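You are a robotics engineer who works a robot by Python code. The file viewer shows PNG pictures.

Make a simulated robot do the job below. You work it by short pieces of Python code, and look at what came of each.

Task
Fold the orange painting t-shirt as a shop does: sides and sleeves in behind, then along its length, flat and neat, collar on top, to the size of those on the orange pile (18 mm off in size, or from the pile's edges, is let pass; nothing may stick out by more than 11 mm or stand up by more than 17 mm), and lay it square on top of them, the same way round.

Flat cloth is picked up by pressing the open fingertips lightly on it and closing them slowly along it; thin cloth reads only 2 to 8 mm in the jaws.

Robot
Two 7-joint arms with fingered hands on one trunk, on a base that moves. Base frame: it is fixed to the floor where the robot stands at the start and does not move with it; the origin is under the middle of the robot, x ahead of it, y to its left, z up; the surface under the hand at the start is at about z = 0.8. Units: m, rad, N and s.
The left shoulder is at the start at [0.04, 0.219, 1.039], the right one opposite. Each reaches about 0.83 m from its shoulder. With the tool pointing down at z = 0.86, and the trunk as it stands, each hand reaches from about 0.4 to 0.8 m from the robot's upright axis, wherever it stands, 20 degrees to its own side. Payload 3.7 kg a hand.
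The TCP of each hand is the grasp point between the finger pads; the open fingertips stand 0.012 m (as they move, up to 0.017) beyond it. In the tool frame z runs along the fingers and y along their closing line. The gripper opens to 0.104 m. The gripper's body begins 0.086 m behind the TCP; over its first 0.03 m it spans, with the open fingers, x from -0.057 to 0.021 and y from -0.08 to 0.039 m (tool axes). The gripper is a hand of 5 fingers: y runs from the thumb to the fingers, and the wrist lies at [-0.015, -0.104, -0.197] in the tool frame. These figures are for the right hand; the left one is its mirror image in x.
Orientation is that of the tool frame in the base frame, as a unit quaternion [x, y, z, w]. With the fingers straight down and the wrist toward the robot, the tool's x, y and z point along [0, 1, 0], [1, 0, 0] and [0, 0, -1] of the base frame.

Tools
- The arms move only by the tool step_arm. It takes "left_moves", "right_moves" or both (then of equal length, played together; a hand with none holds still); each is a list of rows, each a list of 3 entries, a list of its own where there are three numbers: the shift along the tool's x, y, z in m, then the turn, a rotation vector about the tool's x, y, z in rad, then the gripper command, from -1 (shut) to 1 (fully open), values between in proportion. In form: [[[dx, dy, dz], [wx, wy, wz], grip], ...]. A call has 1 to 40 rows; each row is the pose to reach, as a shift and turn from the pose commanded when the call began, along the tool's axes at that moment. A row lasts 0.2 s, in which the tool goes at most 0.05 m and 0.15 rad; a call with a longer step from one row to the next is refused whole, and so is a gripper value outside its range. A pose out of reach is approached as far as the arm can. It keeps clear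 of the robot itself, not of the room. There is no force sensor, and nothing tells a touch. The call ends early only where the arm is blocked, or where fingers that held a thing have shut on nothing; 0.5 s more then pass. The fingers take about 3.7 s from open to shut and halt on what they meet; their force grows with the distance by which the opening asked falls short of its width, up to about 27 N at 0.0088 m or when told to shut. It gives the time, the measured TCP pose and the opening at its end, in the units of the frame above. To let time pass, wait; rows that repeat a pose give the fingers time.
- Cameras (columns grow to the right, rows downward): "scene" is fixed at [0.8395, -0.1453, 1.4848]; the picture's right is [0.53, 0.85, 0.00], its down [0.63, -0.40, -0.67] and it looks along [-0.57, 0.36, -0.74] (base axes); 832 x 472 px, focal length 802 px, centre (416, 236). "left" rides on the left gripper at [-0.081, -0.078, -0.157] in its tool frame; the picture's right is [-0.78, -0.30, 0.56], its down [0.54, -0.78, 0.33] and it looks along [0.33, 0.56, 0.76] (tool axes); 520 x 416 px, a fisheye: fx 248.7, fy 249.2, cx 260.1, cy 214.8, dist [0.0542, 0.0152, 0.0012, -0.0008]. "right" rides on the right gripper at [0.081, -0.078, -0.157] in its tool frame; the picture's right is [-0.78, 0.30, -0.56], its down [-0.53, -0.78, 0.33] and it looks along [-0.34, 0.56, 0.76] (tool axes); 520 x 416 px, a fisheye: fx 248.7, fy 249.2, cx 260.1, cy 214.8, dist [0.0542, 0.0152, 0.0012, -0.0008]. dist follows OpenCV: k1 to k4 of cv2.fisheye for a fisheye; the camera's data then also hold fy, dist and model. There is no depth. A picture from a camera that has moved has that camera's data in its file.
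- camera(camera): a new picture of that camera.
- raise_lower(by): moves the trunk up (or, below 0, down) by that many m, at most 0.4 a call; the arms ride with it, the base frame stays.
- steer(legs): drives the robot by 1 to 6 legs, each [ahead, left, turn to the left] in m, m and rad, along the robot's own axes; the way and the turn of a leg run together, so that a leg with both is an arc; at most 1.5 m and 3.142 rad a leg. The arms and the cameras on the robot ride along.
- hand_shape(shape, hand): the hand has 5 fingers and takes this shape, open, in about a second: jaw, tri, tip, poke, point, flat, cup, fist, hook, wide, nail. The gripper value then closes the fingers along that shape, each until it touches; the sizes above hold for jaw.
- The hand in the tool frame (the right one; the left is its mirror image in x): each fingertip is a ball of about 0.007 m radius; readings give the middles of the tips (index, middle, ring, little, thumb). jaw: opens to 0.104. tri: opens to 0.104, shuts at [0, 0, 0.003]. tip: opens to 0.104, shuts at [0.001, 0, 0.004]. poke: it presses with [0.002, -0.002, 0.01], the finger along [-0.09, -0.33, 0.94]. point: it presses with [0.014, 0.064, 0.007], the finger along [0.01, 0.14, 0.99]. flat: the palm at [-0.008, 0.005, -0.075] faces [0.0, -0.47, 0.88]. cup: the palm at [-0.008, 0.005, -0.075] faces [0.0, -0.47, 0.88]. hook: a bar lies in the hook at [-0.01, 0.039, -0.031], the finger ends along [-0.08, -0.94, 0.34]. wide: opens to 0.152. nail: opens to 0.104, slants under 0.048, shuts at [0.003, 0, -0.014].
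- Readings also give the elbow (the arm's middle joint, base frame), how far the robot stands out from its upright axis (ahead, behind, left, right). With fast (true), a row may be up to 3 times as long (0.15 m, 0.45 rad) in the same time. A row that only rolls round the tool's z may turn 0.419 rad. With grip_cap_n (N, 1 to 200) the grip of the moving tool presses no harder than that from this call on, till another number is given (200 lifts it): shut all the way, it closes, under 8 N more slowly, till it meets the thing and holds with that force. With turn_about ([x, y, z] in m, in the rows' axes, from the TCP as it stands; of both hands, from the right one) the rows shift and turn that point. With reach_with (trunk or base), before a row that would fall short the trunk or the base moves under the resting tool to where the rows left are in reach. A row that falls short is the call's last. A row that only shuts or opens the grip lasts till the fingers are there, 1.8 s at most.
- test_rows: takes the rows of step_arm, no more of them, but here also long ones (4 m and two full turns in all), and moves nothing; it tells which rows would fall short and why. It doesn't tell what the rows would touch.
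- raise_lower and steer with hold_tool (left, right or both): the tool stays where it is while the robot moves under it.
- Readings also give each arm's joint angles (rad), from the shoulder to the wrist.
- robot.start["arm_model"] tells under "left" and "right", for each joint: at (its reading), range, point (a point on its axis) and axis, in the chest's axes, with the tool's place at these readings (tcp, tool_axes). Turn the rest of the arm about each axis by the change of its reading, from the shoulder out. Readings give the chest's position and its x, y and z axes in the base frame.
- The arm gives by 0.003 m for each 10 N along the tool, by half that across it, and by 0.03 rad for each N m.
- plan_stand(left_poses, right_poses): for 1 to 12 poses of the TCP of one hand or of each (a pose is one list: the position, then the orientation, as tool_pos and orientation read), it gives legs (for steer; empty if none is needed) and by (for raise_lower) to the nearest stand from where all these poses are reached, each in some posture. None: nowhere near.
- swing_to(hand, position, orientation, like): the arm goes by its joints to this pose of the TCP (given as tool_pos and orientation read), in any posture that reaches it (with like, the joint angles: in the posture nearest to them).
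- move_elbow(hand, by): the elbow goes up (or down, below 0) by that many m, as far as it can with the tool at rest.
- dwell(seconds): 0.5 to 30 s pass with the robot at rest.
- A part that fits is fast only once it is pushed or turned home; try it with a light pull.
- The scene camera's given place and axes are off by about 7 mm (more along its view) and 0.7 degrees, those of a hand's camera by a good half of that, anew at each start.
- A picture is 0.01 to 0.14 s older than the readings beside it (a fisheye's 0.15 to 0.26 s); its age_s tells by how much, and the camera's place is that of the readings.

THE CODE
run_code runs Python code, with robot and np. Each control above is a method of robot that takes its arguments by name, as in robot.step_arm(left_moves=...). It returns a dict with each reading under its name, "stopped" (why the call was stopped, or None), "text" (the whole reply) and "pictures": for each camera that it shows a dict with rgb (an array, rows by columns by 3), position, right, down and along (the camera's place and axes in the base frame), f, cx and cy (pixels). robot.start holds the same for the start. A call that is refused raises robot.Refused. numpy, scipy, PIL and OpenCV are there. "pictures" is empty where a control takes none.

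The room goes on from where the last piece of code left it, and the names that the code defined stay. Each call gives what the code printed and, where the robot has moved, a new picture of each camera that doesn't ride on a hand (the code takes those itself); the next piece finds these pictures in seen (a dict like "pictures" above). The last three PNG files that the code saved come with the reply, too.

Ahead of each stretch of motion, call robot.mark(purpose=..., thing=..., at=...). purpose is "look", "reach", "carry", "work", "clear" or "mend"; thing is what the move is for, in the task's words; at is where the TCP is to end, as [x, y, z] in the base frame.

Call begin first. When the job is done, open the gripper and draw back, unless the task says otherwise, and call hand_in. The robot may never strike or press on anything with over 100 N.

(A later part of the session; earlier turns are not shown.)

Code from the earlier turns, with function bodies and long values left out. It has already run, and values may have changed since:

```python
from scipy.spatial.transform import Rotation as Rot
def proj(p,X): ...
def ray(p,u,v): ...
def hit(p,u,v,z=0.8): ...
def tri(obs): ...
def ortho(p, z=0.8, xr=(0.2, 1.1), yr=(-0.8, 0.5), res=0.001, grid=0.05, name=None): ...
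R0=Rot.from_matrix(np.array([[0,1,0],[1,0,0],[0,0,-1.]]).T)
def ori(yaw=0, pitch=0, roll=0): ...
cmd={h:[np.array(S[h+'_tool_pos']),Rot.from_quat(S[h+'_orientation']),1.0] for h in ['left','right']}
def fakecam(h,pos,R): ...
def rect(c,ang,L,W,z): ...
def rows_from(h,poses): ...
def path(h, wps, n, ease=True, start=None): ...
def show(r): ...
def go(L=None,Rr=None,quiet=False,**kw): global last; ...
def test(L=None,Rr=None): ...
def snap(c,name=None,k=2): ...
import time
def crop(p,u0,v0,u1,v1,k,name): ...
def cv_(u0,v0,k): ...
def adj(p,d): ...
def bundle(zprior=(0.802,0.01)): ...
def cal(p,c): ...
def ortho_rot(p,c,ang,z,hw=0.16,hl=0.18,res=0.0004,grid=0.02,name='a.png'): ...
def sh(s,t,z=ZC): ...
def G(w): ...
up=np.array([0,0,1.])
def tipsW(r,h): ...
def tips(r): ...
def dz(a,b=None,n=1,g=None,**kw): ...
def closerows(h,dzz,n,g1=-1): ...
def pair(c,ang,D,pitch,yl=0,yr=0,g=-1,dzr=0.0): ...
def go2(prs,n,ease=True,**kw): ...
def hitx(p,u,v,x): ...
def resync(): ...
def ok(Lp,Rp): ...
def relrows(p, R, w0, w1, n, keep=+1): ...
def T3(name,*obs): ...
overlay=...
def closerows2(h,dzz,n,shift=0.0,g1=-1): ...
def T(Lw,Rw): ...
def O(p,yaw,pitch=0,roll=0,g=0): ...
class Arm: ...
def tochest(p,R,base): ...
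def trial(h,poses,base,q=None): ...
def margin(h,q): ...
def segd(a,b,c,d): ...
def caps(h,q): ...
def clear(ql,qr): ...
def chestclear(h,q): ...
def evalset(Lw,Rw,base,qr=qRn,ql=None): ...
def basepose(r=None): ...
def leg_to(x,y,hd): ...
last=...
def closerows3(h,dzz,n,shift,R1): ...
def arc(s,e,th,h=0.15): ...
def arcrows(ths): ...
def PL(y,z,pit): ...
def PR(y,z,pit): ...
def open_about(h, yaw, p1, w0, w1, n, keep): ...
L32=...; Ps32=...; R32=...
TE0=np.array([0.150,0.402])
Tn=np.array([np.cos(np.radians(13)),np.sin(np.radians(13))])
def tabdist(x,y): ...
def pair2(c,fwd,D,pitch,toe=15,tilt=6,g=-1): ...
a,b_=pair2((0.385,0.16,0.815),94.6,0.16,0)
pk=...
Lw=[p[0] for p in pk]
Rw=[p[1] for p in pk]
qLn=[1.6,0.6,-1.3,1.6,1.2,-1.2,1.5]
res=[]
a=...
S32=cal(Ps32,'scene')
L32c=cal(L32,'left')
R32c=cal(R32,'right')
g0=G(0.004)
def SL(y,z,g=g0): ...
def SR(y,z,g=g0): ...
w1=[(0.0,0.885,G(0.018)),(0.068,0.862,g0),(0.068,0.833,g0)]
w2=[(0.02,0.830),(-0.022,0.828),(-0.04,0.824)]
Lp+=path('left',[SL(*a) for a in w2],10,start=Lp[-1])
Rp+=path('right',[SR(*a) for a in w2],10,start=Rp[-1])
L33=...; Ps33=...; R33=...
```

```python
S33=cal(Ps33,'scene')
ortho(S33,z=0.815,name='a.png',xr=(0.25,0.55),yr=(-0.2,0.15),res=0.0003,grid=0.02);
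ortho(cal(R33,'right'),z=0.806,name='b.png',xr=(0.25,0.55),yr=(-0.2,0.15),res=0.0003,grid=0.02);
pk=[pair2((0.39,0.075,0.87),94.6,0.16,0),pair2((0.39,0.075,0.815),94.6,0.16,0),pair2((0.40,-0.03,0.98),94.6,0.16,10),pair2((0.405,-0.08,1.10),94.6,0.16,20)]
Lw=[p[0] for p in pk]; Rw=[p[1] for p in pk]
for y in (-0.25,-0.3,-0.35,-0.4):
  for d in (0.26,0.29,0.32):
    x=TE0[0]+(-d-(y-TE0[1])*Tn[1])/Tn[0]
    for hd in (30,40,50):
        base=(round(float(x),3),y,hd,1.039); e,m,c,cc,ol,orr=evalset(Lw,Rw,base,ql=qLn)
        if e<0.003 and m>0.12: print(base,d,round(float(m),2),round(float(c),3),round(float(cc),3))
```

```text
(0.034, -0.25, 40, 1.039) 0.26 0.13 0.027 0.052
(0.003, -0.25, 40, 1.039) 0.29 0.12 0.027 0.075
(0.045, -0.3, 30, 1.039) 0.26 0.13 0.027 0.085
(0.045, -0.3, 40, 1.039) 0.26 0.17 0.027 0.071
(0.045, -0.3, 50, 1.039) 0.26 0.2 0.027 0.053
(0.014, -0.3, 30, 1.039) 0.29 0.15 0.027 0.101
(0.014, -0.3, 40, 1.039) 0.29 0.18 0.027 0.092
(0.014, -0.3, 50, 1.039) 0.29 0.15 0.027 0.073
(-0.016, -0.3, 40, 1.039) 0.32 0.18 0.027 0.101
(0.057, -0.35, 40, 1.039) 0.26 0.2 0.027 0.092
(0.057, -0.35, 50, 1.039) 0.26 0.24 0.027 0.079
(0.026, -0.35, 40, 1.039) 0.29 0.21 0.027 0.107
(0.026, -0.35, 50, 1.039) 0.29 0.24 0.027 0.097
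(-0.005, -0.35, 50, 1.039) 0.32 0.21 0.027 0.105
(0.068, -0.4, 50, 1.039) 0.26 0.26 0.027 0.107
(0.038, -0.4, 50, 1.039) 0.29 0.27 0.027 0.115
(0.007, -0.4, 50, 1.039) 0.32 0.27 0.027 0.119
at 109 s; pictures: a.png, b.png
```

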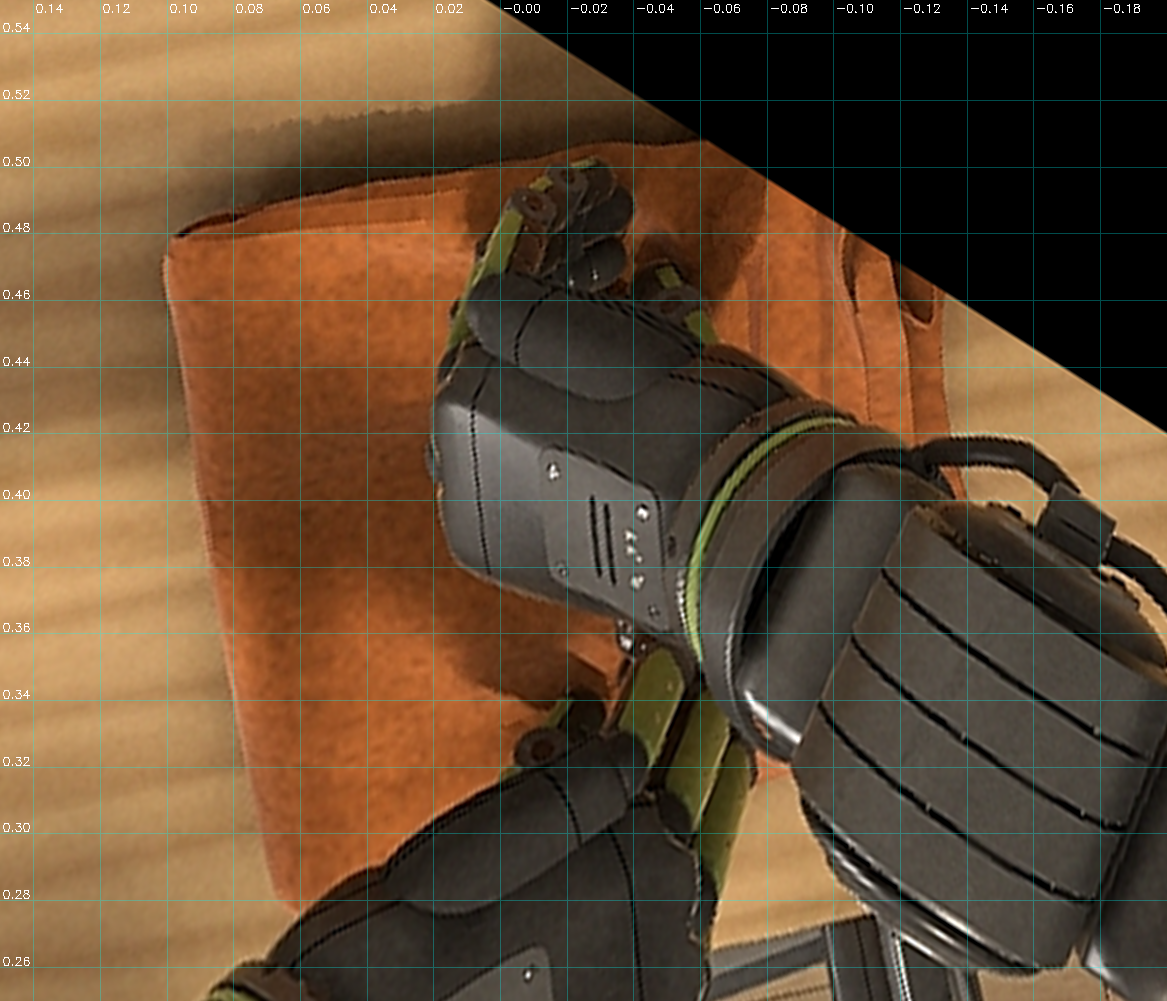

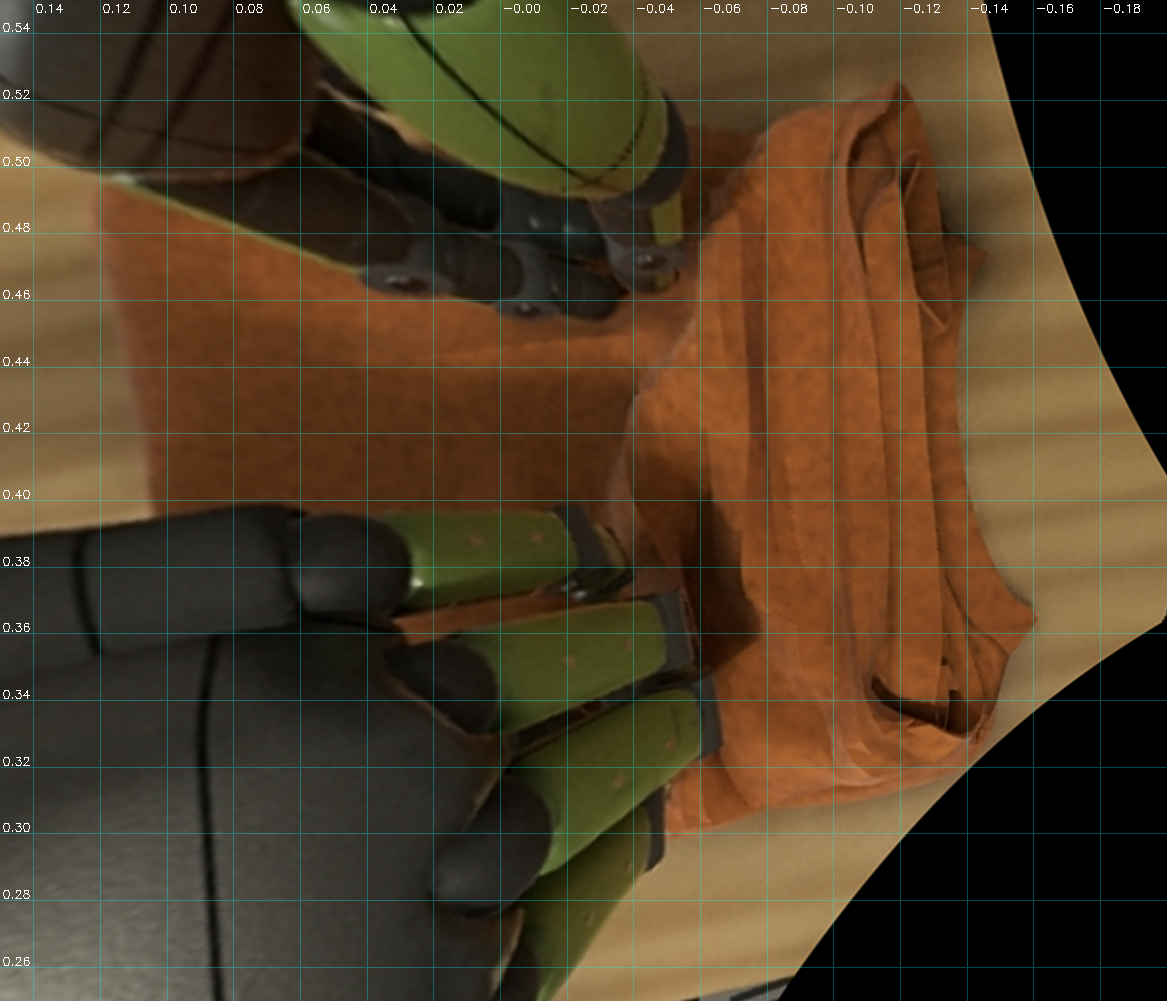

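```python
W4=0.04
hL=O((0.335,0.15,0.93),25,0,0,G(W4)); hR=O((0.50,0.07,0.92),105,0,0,G(W4))
b0=basepose(); b1=(0.03,-0.36,50,b0[3])
ql=last['left_joint angles']; qr=last['right_joint angles']
for f in np.linspace(0,1,6):
    bb=tuple(np.array(b0)+(np.array(b1)-np.array(b0))*f)
    e,m,c,cc,ol,orr=evalset([hL],[hR],bb,qr=qr,ql=ql); ql=ol[0][0]; qr=orr[0][0]; print(np.round(bb,2),round(e,4),round(m,2),round(c,3),round(cc,3))
Lp=path('left',[(cmd['left'][0]+up*0.03,cmd['left'][1],G(0.006)),O((0.335,0.06,0.91),-45,0,0,G(0.025)),hL],20)
Rp=path('right',[(cmd['right'][0]+up*0.03,cmd['right'][1],G(0.006)),O((0.49,0.0,0.90),100,0,0,G(0.025)),hR],20)
print(ok(Lp,Rp),max((Lp[i][1].inv()*Lp[i+1][1]).magnitude() for i in range(19)))
```

```text
[-1.000e-02  6.000e-02  1.988e+01  1.040e+00] 0.0 0.38 0.11 0.093
[ 0.   -0.03 25.91  1.04] 0.0 0.32 0.11 0.119
[ 1.000e-02 -1.100e-01  3.193e+01  1.040e+00] 0.0 0.35 0.11 0.155
[ 2.000e-02 -1.900e-01  3.795e+01  1.040e+00] 0.0 0.47 0.11 0.194
[ 2.000e-02 -2.800e-01  4.398e+01  1.040e+00] 0.0 0.69 0.11 0.236
[ 3.00e-02 -3.60e-01  5.00e+01  1.04e+00] 0.0 0.8 0.11 0.251
True 0.15317356951703823
at 109 s; pictures: scene
```

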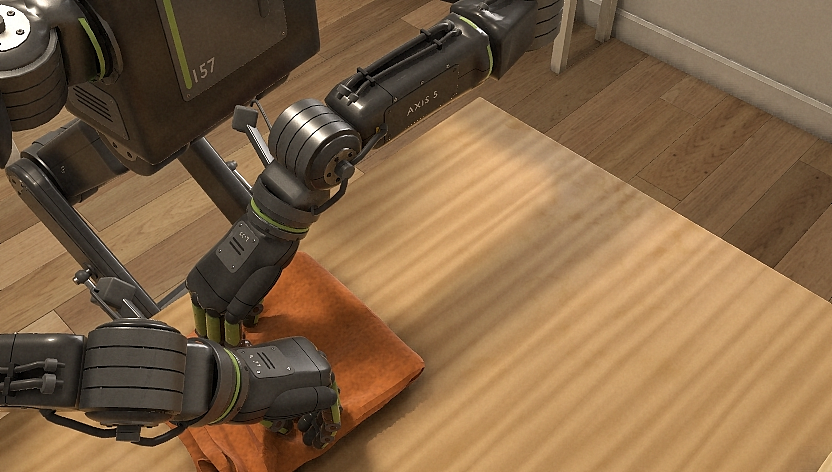

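```python
L33c=cal(L33,'left')
for nm,q in (('leg1',(352,66)),('leg2',(321,52)),('wall',(262,92)),('wall2',(385,2))): print(nm,hit(L33c,*q,0.0).round(2))
Lp=path('left',[(cmd['left'][0]+up*0.03,cmd['left'][1],G(0.006)),O((0.335,0.06,0.91),-45,0,0,G(0.025)),hL],22)
Rp=path('right',[(cmd['right'][0]+up*0.03,cmd['right'][1],G(0.006)),O((0.49,0.0,0.90),100,0,0,G(0.025)),hR],22)
robot.mark(purpose='reach',thing='the folded t-shirt',at=[0.46,0.08,0.815])
r=go(Lp,Rp)
r=robot.steer(legs=[leg_to(0.03,-0.36,50)],hold_tool='both'); last=r; print(r['text'])
resync(); time.sleep(0.4)
L34=snap('left','a.png'); R34=snap('right','b.png'); Ps34=snap('scene')
```

```text
leg1 [-0.09 -1.23  0.  ]
leg2 [-0.02 -1.54  0.  ]
wall [ 0.48 -1.54  0.  ]
wall2 [-0.65 -1.68  0.  ]
left [0.3356 0.1499 0.9298] err [ 0.0006 -0.0001 -0.0002] [-0.002  0.004  0.004] w 0.0386 elbow [0.2119, 0.4071, 1.1811]
right [0.5003 0.071  0.9196] err [ 0.0003  0.001  -0.0004] [-0.004  0.003 -0.003] w 0.0389 elbow [0.3959, -0.2661, 1.0301]
t 113.5 stopped None chest [-0.0039, 0.0562, 1.0433]
t: 122.6
left_tool_pos: [0.3329, 0.1546, 0.9293]
left_orientation: [0.539, 0.843, -0.002, -0.002]
left_width: 0.0386
left_shape: jaw
left_fingertips: [[-0.0057, 0.0266, 0.0043], [0.0111, 0.0274, 0.0045], [0.0272, 0.0266, -0.0008], [0.0425, 0.029, -0.0127], [0.0002, -0.027, 0.0026]]
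left_joint angles: [1.812, 0.585, -1.655, 1.522, 1.435, -1.073, 0.571]
left_elbow: [-0.0621, 0.12, 1.108]
right_tool_pos: [0.4989, 0.0748, 0.92]
right_orientation: [-0.13, 0.992, 0.002, -0.001]
right_width: 0.0389
right_shape: jaw
right_fingertips: [[0.0052, 0.0268, 0.0041], [-0.011, 0.0269, 0.0041], [-0.0276, 0.0259, 0.0], [-0.0433, 0.0293, -0.0123], [0.0006, -0.028, 0.0029]]
right_joint angles: [1.58, 0.403, -1.295, 1.04, 1.649, -1.199, -0.351]
right_elbow: [0.497, -0.3079, 1.051]
trunk travel left (down, up): [-0.281, 0.191]
robot x, y, heading: [0.0304, -0.356, 0.872]
stands out: [0.71, 0.41, 0.45, 0.4]
chest position: [0.031, -0.3558, 1.0431]
chest axes: [[0.6433, 0.7656, -0.003], [-0.7656, 0.6433, -0.0002], [0.0018, 0.0024, 1.0]]
left [ 0.0008 -0.0014 -0.0002]
right [ 0.0008 -0.0016 -0.0001]
at 123 s; pictures: scene, a.png, b.png
```

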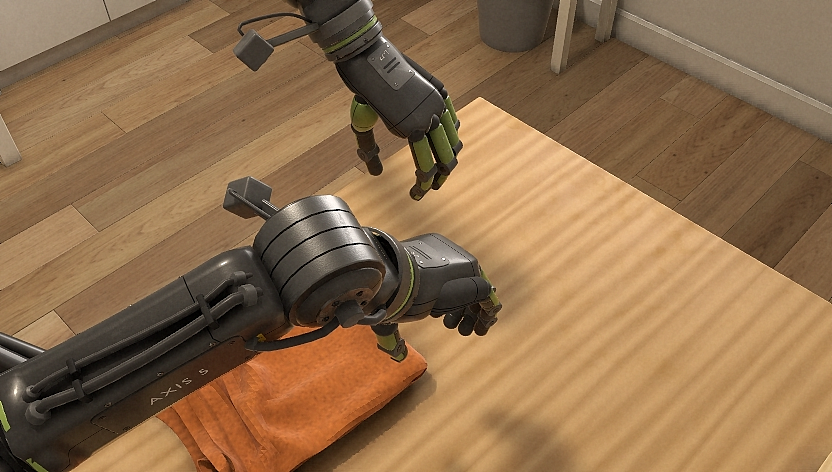

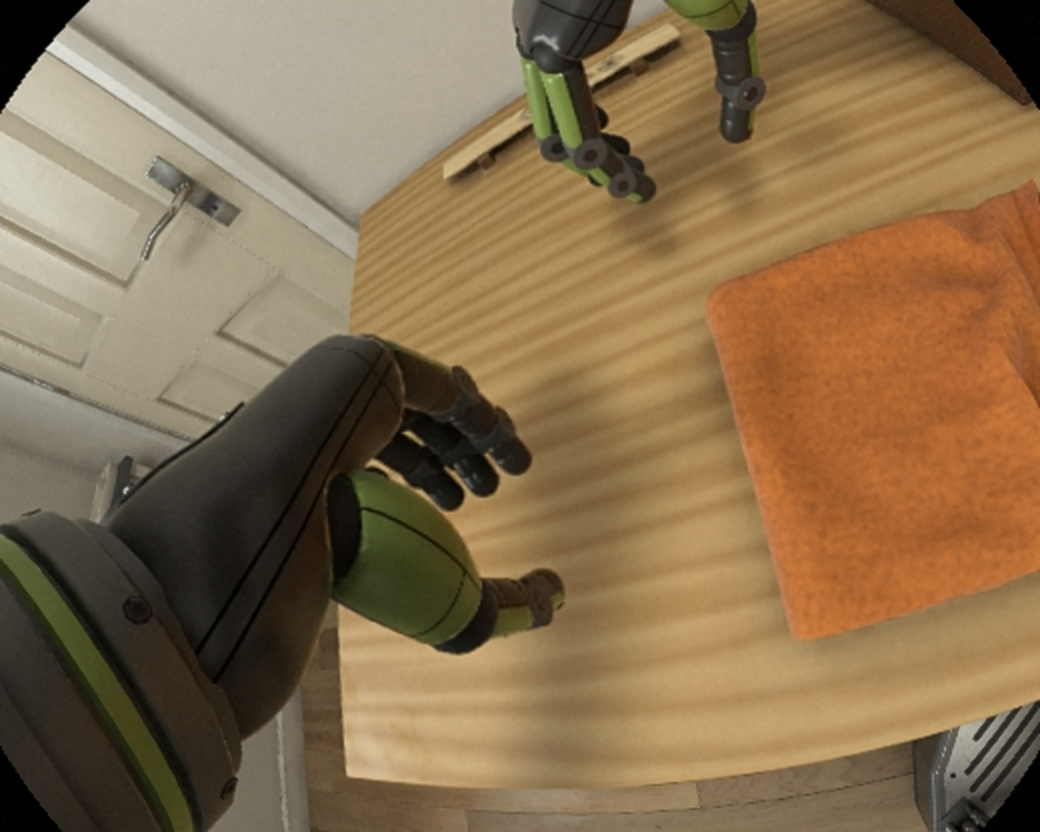

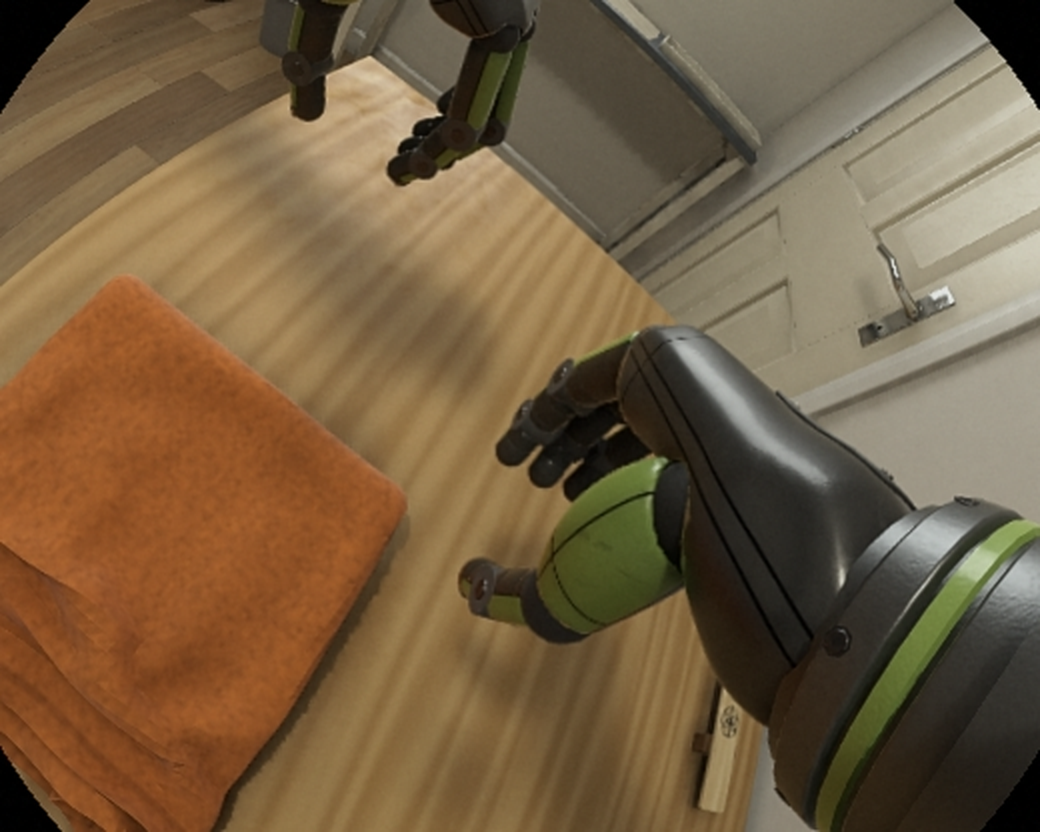

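```python
S34=cal(Ps34,'scene'); L34c=cal(L34,'left'); R34c=cal(R34,'right')
k2=dict(xr=(0.24,0.56),yr=(-0.2,0.15),res=0.0004,grid=0.02)
ortho(L34c,z=0.815,name='a.png',**k2); ortho(R34c,z=0.815,name='b.png',**k2); ortho(S34,z=0.815,name='c.png',**k2)
print(proj(S34,tipsW(last,'left')).round(1).tolist(),proj(S34,tipsW(last,'right')).round(1).tolist())
print('table corner',hit(L34c,173,387,0.803),hit(R34c,185,28,0.803),hit(S34,480,97,0.803))
T3('near fold corner',(L34c,399,318),(R34c,61,138))
T3('far fold corner',(L34c,354,149),(R34c,203,252),(S34,426,366))
```

```text
[[412.5, 191.4], [422.2, 182.0], [430.0, 168.6], [440.2, 152.2], [371.7, 166.7]] [[431.0, 309.6], [444.8, 319.5], [458.6, 328.0], [475.8, 327.3], [392.1, 349.9]]
table corner [0.14511768 0.40628175 0.803     ] [0.14755619 0.39082446 0.803     ] [0.14920516 0.40228826 0.803     ]
near fold corner [0.2858 0.0611 0.8259] [0.0055 0.0055]
far fold corner [0.4833 0.0954 0.8221] [0.0025 0.0043 0.0019]
at 123 s; pictures: a.png, b.png, c.png
```

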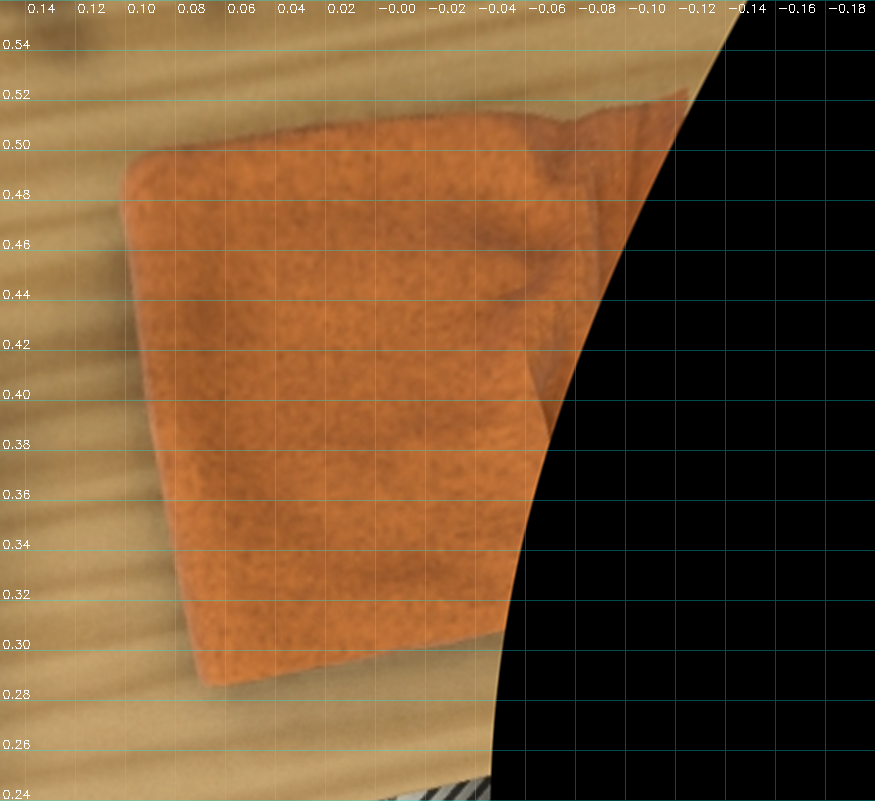

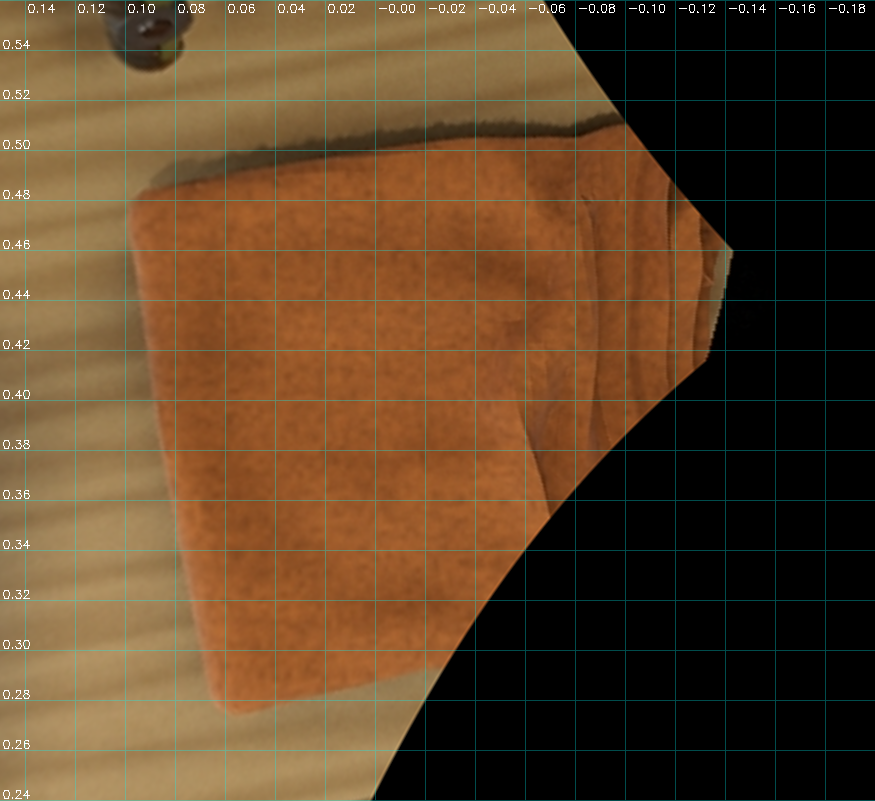

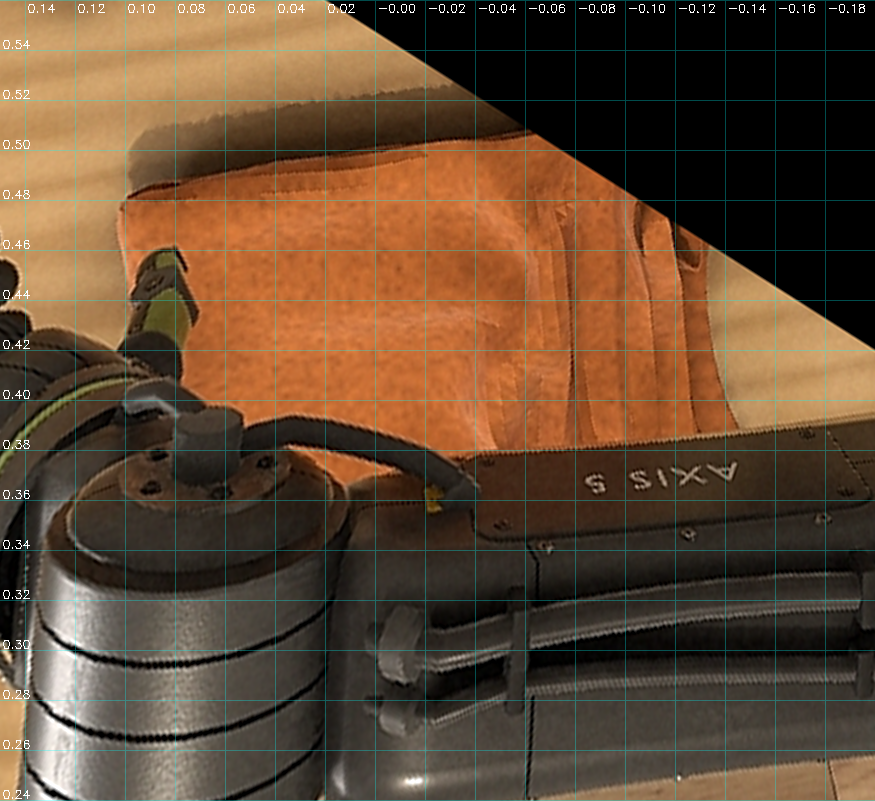

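```python
FW=99.0; TOE=20; TILT=8; W4=0.038
def P2(c,fwd,D,pitch,g=-1): return pair2(c,fwd,D,pitch,TOE,TILT,g)
cG=np.array([0.3845,0.0695,0.8175]); DG=0.139
hov=P2(cG+[0,0,0.035],FW,DG,-7,G(W4)); grs=P2(cG,FW,DG,-7,G(W4))
print(grs[0][0],grs[1][0])
t=T([hov[0],grs[0],P2((0.40,-0.03,0.98),FW,0.155,5)[0],P2((0.41,-0.10,1.11),FW,0.155,15)[0]],[hov[1],grs[1],P2((0.40,-0.03,0.98),FW,0.155,5)[1],P2((0.41,-0.10,1.11),FW,0.155,15)[1]])
mid=P2(cG+[0,0.01,0.07],FW,DG+0.03,-5,G(W4))
Lp=path('left',[mid[0],hov[0]],11); Rp=path('right',[mid[1],hov[1]],11)
if 'every row' in t['text'] and ok(Lp,Rp):
    r=go(Lp,Rp); tips(r); time.sleep(0.4)
    L35=snap('left'); R35=snap('right')
    overlay(L35,'left',r,0.814,(200,160,420,380),4,'a.png'); overlay(R35,'right',r,0.812,(100,160,320,380),4,'b.png')
```

```text
[0.31585566 0.0586278  0.8175    ] [0.45314434 0.0803722  0.8175    ]
every row is in reach
--
Traceback (most recent call last):
  File "code69", line 11, in <module>
    r=go(Lp,Rp); tips(r); time.sleep(0.4)
  File "code4", line 28, in go
    r=robot.step_arm(**a,**kw); last=r
Refused: row 3 steps farther than a row can; nothing moved
at 123 s; pictures: scene
```

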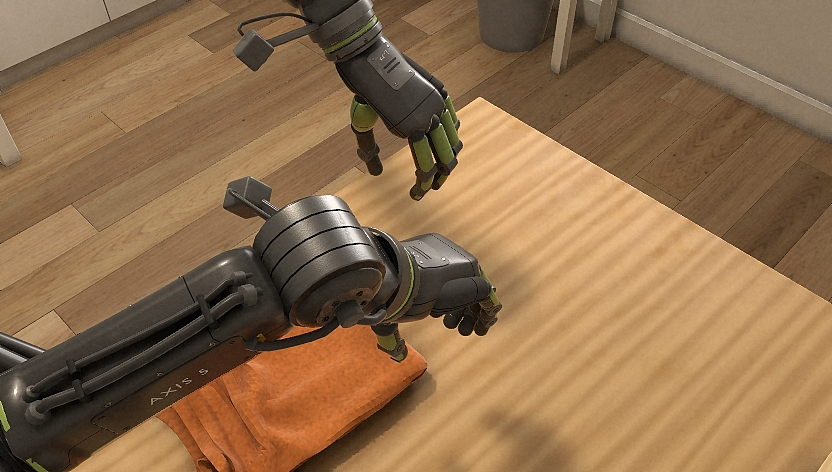

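```python
Lp=path('left',[mid[0],hov[0]],14); Rp=path('right',[mid[1],hov[1]],14)
if ok(Lp,Rp):
    r=go(Lp,Rp); tips(r); time.sleep(0.4)
    L35=snap('left'); R35=snap('right')
    overlay(L35,'left',r,0.814,(200,160,420,380),4,'a.png'); overlay(R35,'right',r,0.812,(100,160,320,380),4,'b.png')
```

```text
left [0.316  0.0592 0.8531] err [0.0001 0.0006 0.0006] [-0.002 -0.003 -0.004] w 0.0383 elbow [-0.009, 0.1089, 1.0938]
right [0.4533 0.0804 0.8525] err [0.0002 0.     0.    ] [-0.006 -0.002  0.002] w 0.0383 elbow [0.462, -0.2611, 1.0179]
t 126.7 stopped None chest [0.0309, -0.356, 1.0424]
left tips z [ 0.0032  0.0045 -0.0008 -0.0127  0.0026] y [ 0.0259  0.0274  0.0266  0.029  -0.027 ] world z [0.8494 0.8449 0.8474 0.8563 0.8523]
right tips z [ 0.0041  0.0044  0.     -0.0123  0.0029] y [ 0.0258  0.0262  0.0259  0.0293 -0.028 ] world z [0.8479 0.8447 0.8462 0.8554 0.8515]
at 127 s; pictures: scene, a.png, b.png
```

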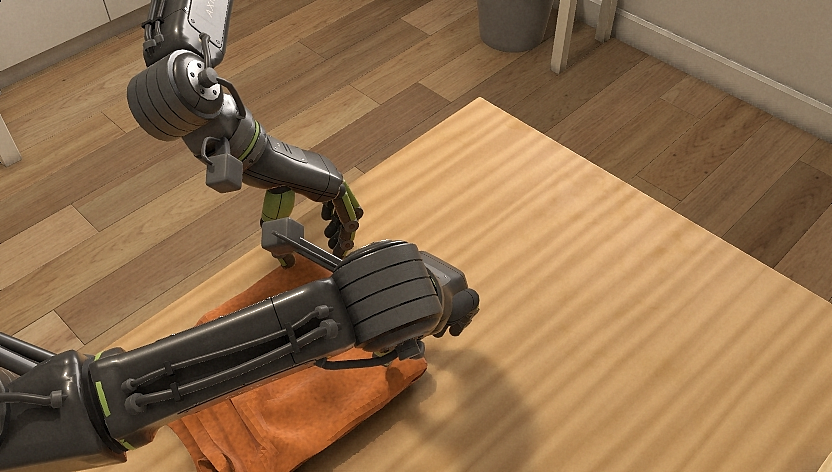

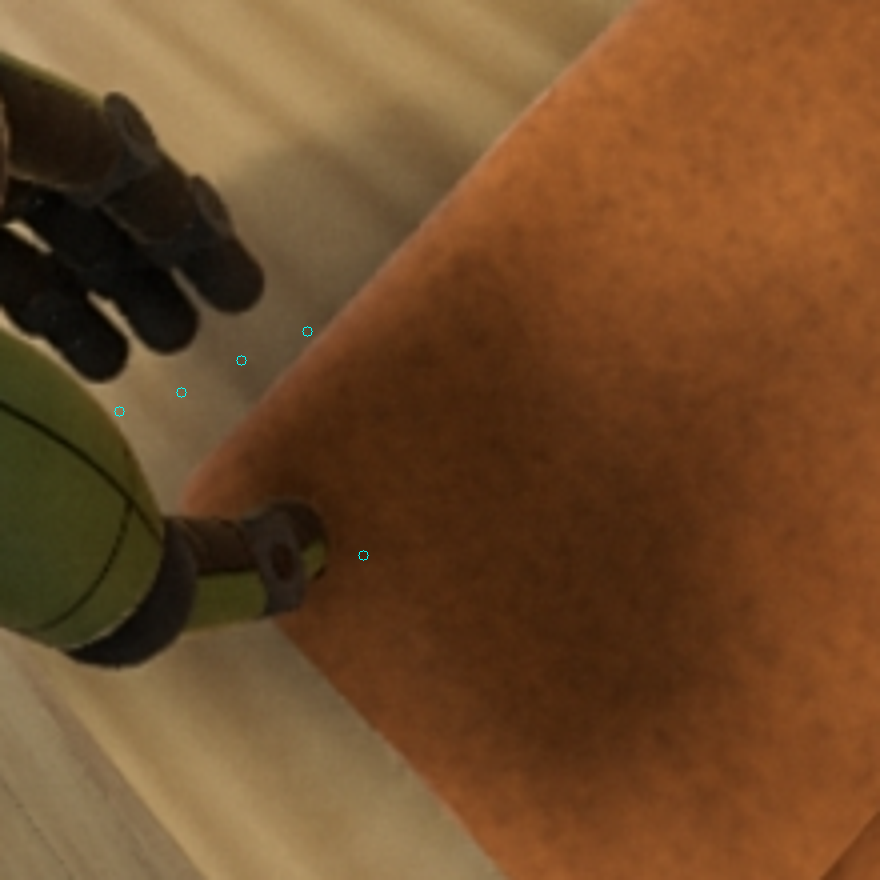

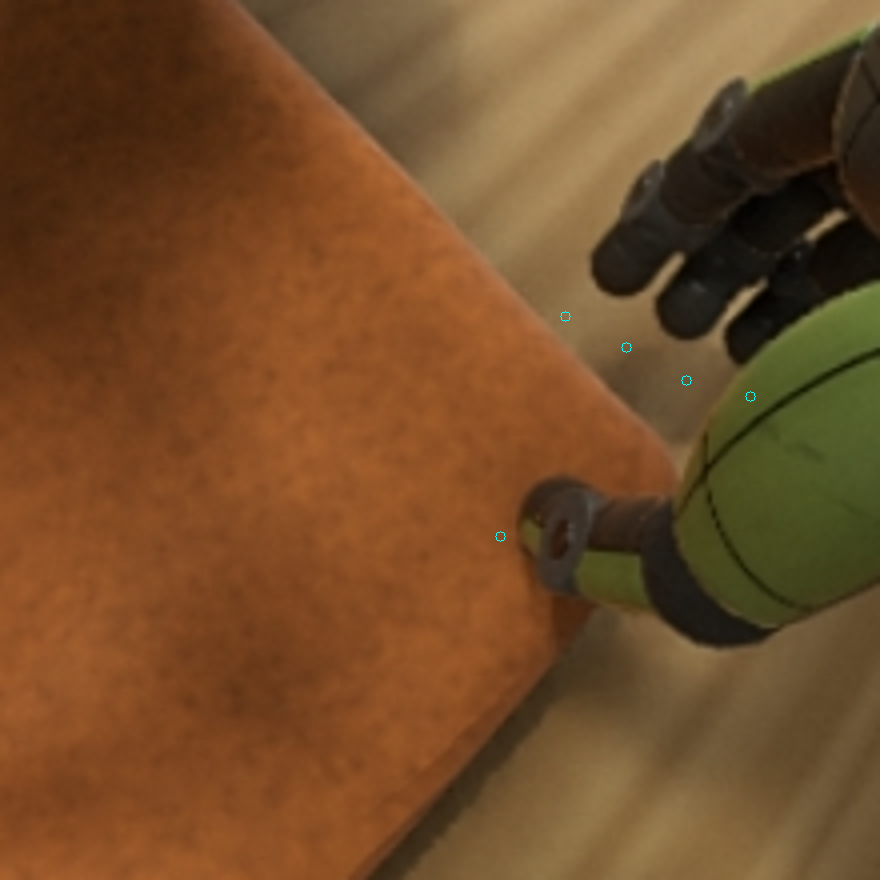

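```python
fw=np.array([np.cos(np.radians(FW)),np.sin(np.radians(FW)),0])
gl=(grs[0][0]+fw*0.004+up*0.0,grs[0][1],G(W4)); gr=(grs[1][0]+fw*0.003-up*0.0015,grs[1][1],G(W4))
r=go(path('left',[(gl[0]+up*0.02,gl[1],gl[2]),gl],6),path('right',[(gr[0]+up*0.02,gr[1],gr[2]),gr],6)); tips(r); time.sleep(0.3)
L36=snap('left'); R36=snap('right')
crop(L36,200,160,420,380,4,'a.png'); crop(R36,100,160,320,380,4,'b.png')
```

```text
left [0.315  0.0628 0.8196] err [-0.0002  0.0002  0.0021] [-0.002 -0.003 -0.004] w 0.0386 elbow [-0.007, 0.1111, 1.0788]
right [0.4525 0.0829 0.8173] err [-0.0002 -0.0004  0.0013] [0.002 0.    0.   ] w 0.038 elbow [0.4562, -0.2572, 1.0051]
t 128.3 stopped None chest [0.0305, -0.3567, 1.0436]
left tips z [ 0.0032  0.0045 -0.0008 -0.0127  0.0026] y [ 0.0259  0.0274  0.0266  0.029  -0.027 ] world z [0.8159 0.8114 0.8139 0.8228 0.8188]
right tips z [ 0.0041  0.0044  0.     -0.0123  0.0033] y [ 0.0258  0.0262  0.0259  0.0293 -0.0272] world z [0.8126 0.8093 0.8108 0.8199 0.8159]
at 128 s; pictures: scene, a.png, b.png
```

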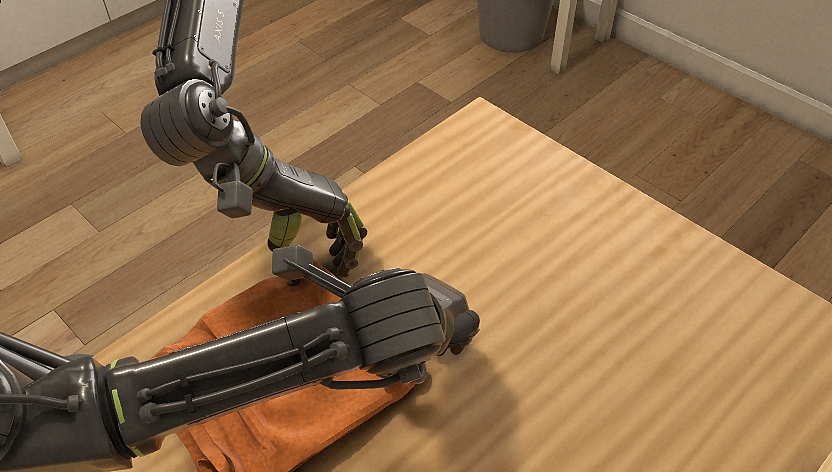

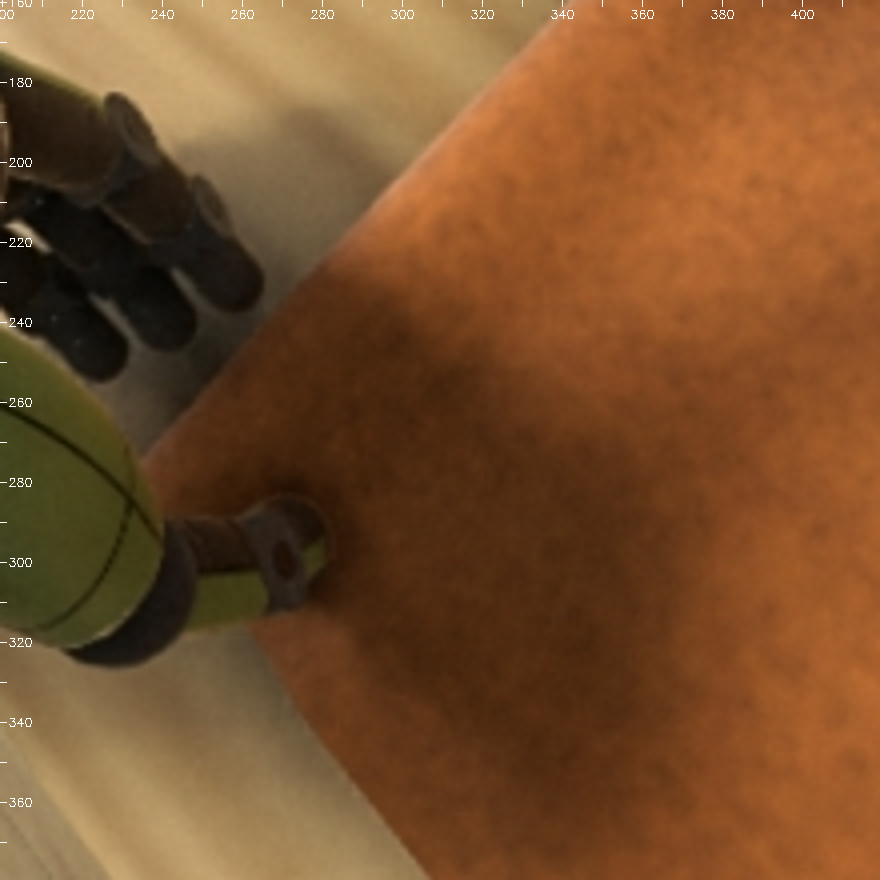

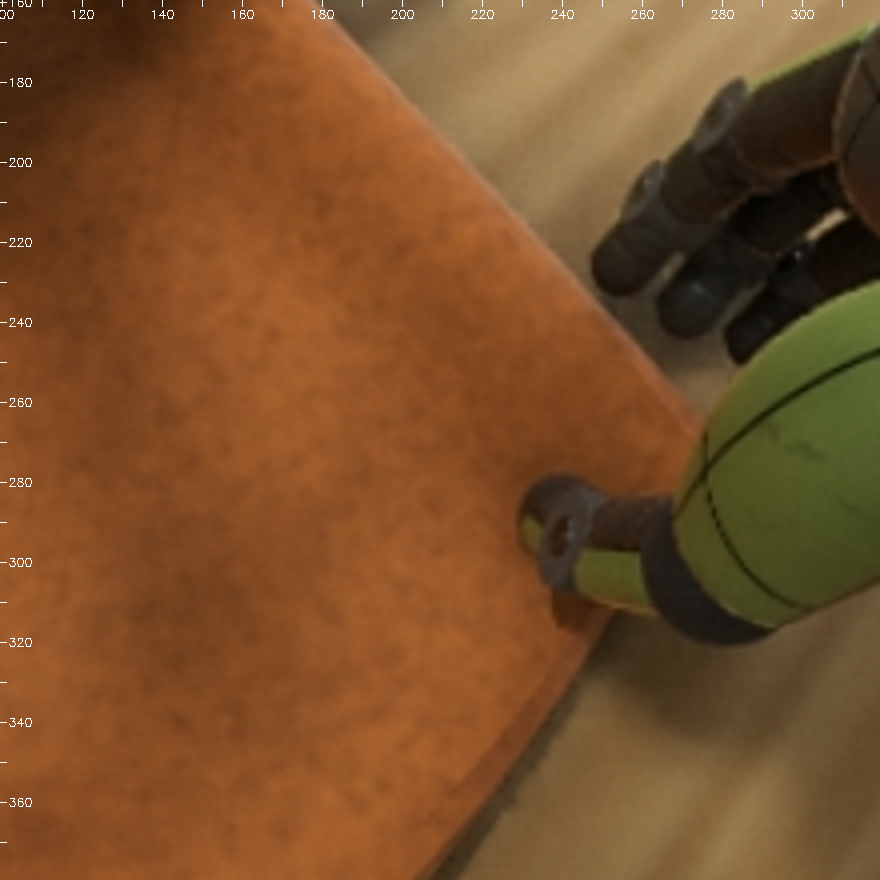

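```python
def closerows4(h,dzz,n,shift):
    p,R,g=cmd[h]; yv=R.apply([0,1,0]); yv[2]=0
    return [(p+(up*dzz+yv*shift)*min(1,(i+1)/(n-2)),R,g+(-1-g)*min(1,(i+1)/(n-2))) for i in range(n)]
robot.mark(purpose='reach',thing='the folded t-shirt',at=[float(a) for a in cmd['right'][0]])
r=go(closerows4('left',-0.002,11,-0.018),closerows4('right',-0.002,11,-0.018)); tips(r); time.sleep(0.3)
L37=snap('left'); R37=snap('right')
crop(L37,200,160,420,380,4,'a.png'); crop(R37,100,160,320,380,4,'b.png')
```

```text
left [0.3127 0.0458 0.8183] err [0.0008 0.0009 0.0028] [-0.006 -0.006 -0.002] w 0.0079 elbow [-0.0018, 0.1089, 1.077]
right [0.4605 0.0677 0.8159] err [-0.0008  0.0001  0.0019] [-0.002  0.001  0.   ] w 0.0106 elbow [0.4699, -0.274, 0.9998]
t 131.0 stopped None chest [0.0304, -0.3568, 1.0435]
left tips z [ 0.0038  0.003  -0.0002 -0.0139 -0.0003] y [ 0.0143  0.0104  0.0061  0.0094 -0.0035] world z [0.8138 0.8128 0.8131 0.8237 0.8191]
right tips z [ 0.0049  0.0024  0.0008 -0.0113 -0.0005] y [ 0.015   0.0135  0.0089  0.0091 -0.0029] world z [0.8114 0.8108 0.8097 0.819  0.8171]
at 131 s; pictures: scene, a.png, b.png
```

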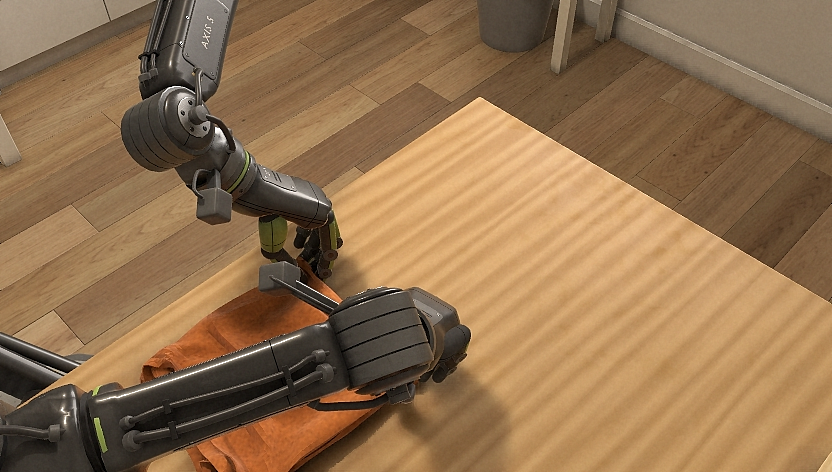

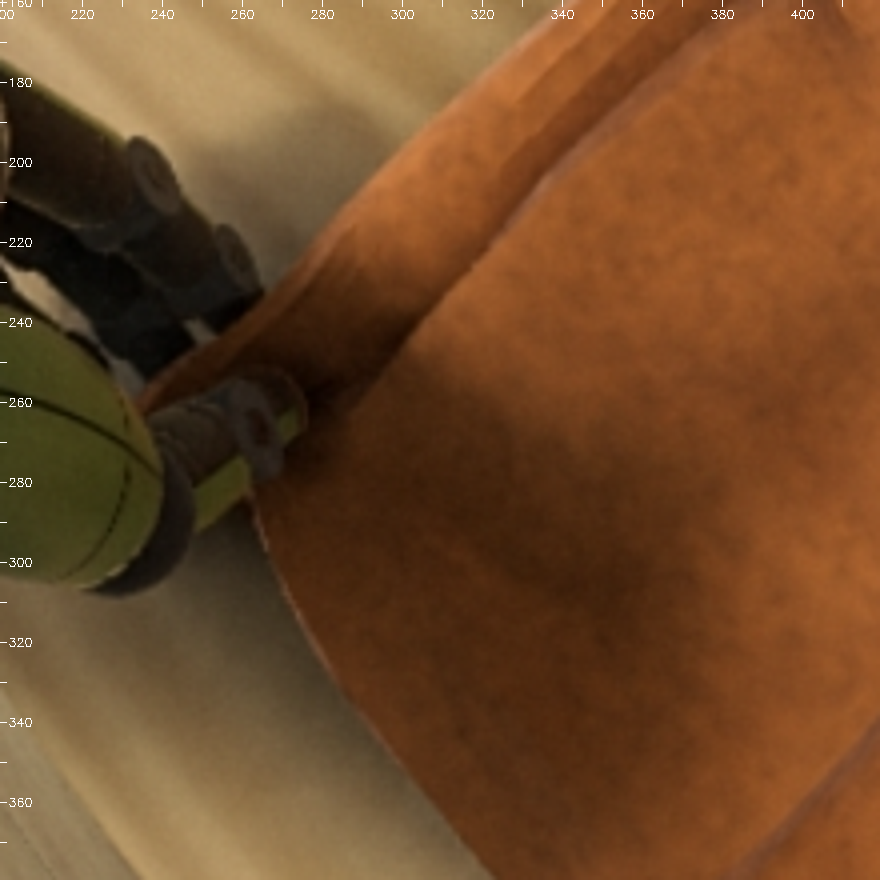

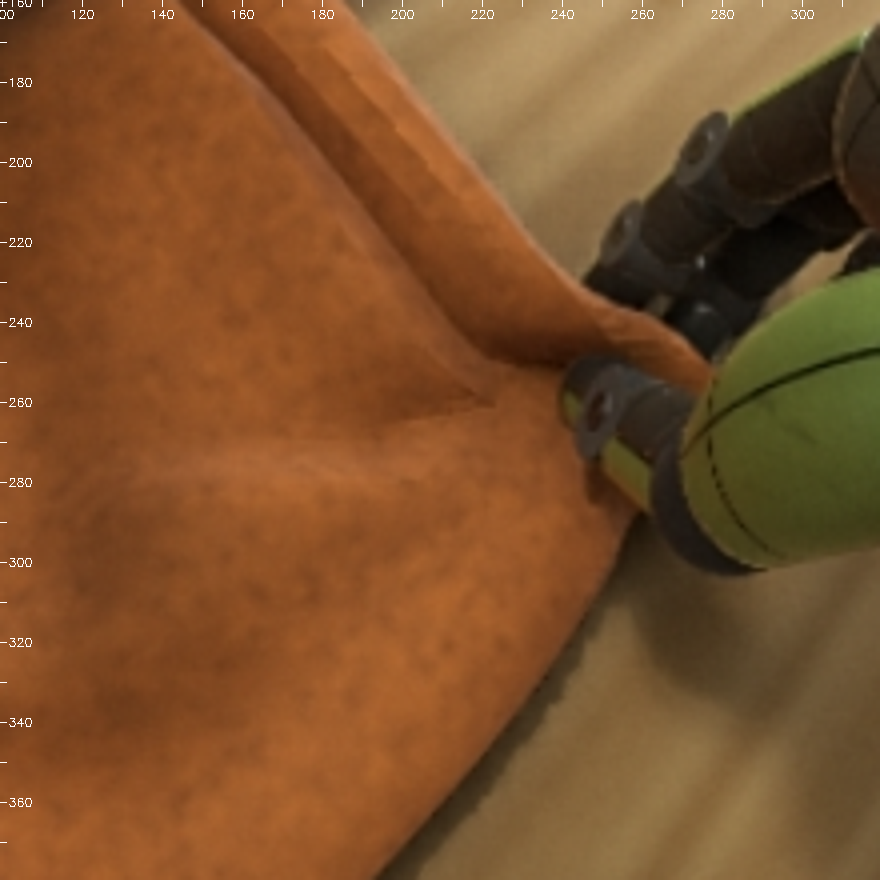

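```python
cH=(cmd['left'][0]+cmd['right'][0])/2; DH=np.linalg.norm((cmd['left'][0]-cmd['right'][0])[:2]); dv=cmd['left'][0]-cmd['right'][0]; FW2=np.degrees(np.arctan2(dv[1],dv[0]))%360-90
print(cH,DH,FW2)
prs=[P2(cH+up*0.03-fw*0.001,FW,DH,-7),P2(cH+up*0.11-fw*0.02,FW,DH+0.002,-3)]
Lp=path('left',[p[0] for p in prs],8); Rp=path('right',[p[1] for p in prs],8)
if ok(Lp,Rp):
    robot.mark(purpose='carry',thing='the folded t-shirt',at=[0.42,-0.62,0.85])
    r=go(Lp,Rp); time.sleep(0.3)
    L38=snap('left','a.png'); R38=snap('right','b.png')
```

```text
[0.3865951  0.05627208 0.81475   ] 0.15119620556232807 98.62104738652417
left [0.3145 0.0239 0.9252] err [ 0.0004 -0.0006  0.0005] [-0.002 -0.002 -0.001] w 0.004 elbow [0.007, 0.0921, 1.14]
right [0.4654 0.0472 0.9253] err [ 0.     -0.0013  0.0006] [-0.001  0.     0.004] w 0.0023 elbow [0.493, -0.302, 1.0431]
t 133.5 stopped None chest [0.0315, -0.3566, 1.0459]
at 134 s; pictures: scene, a.png, b.png
```

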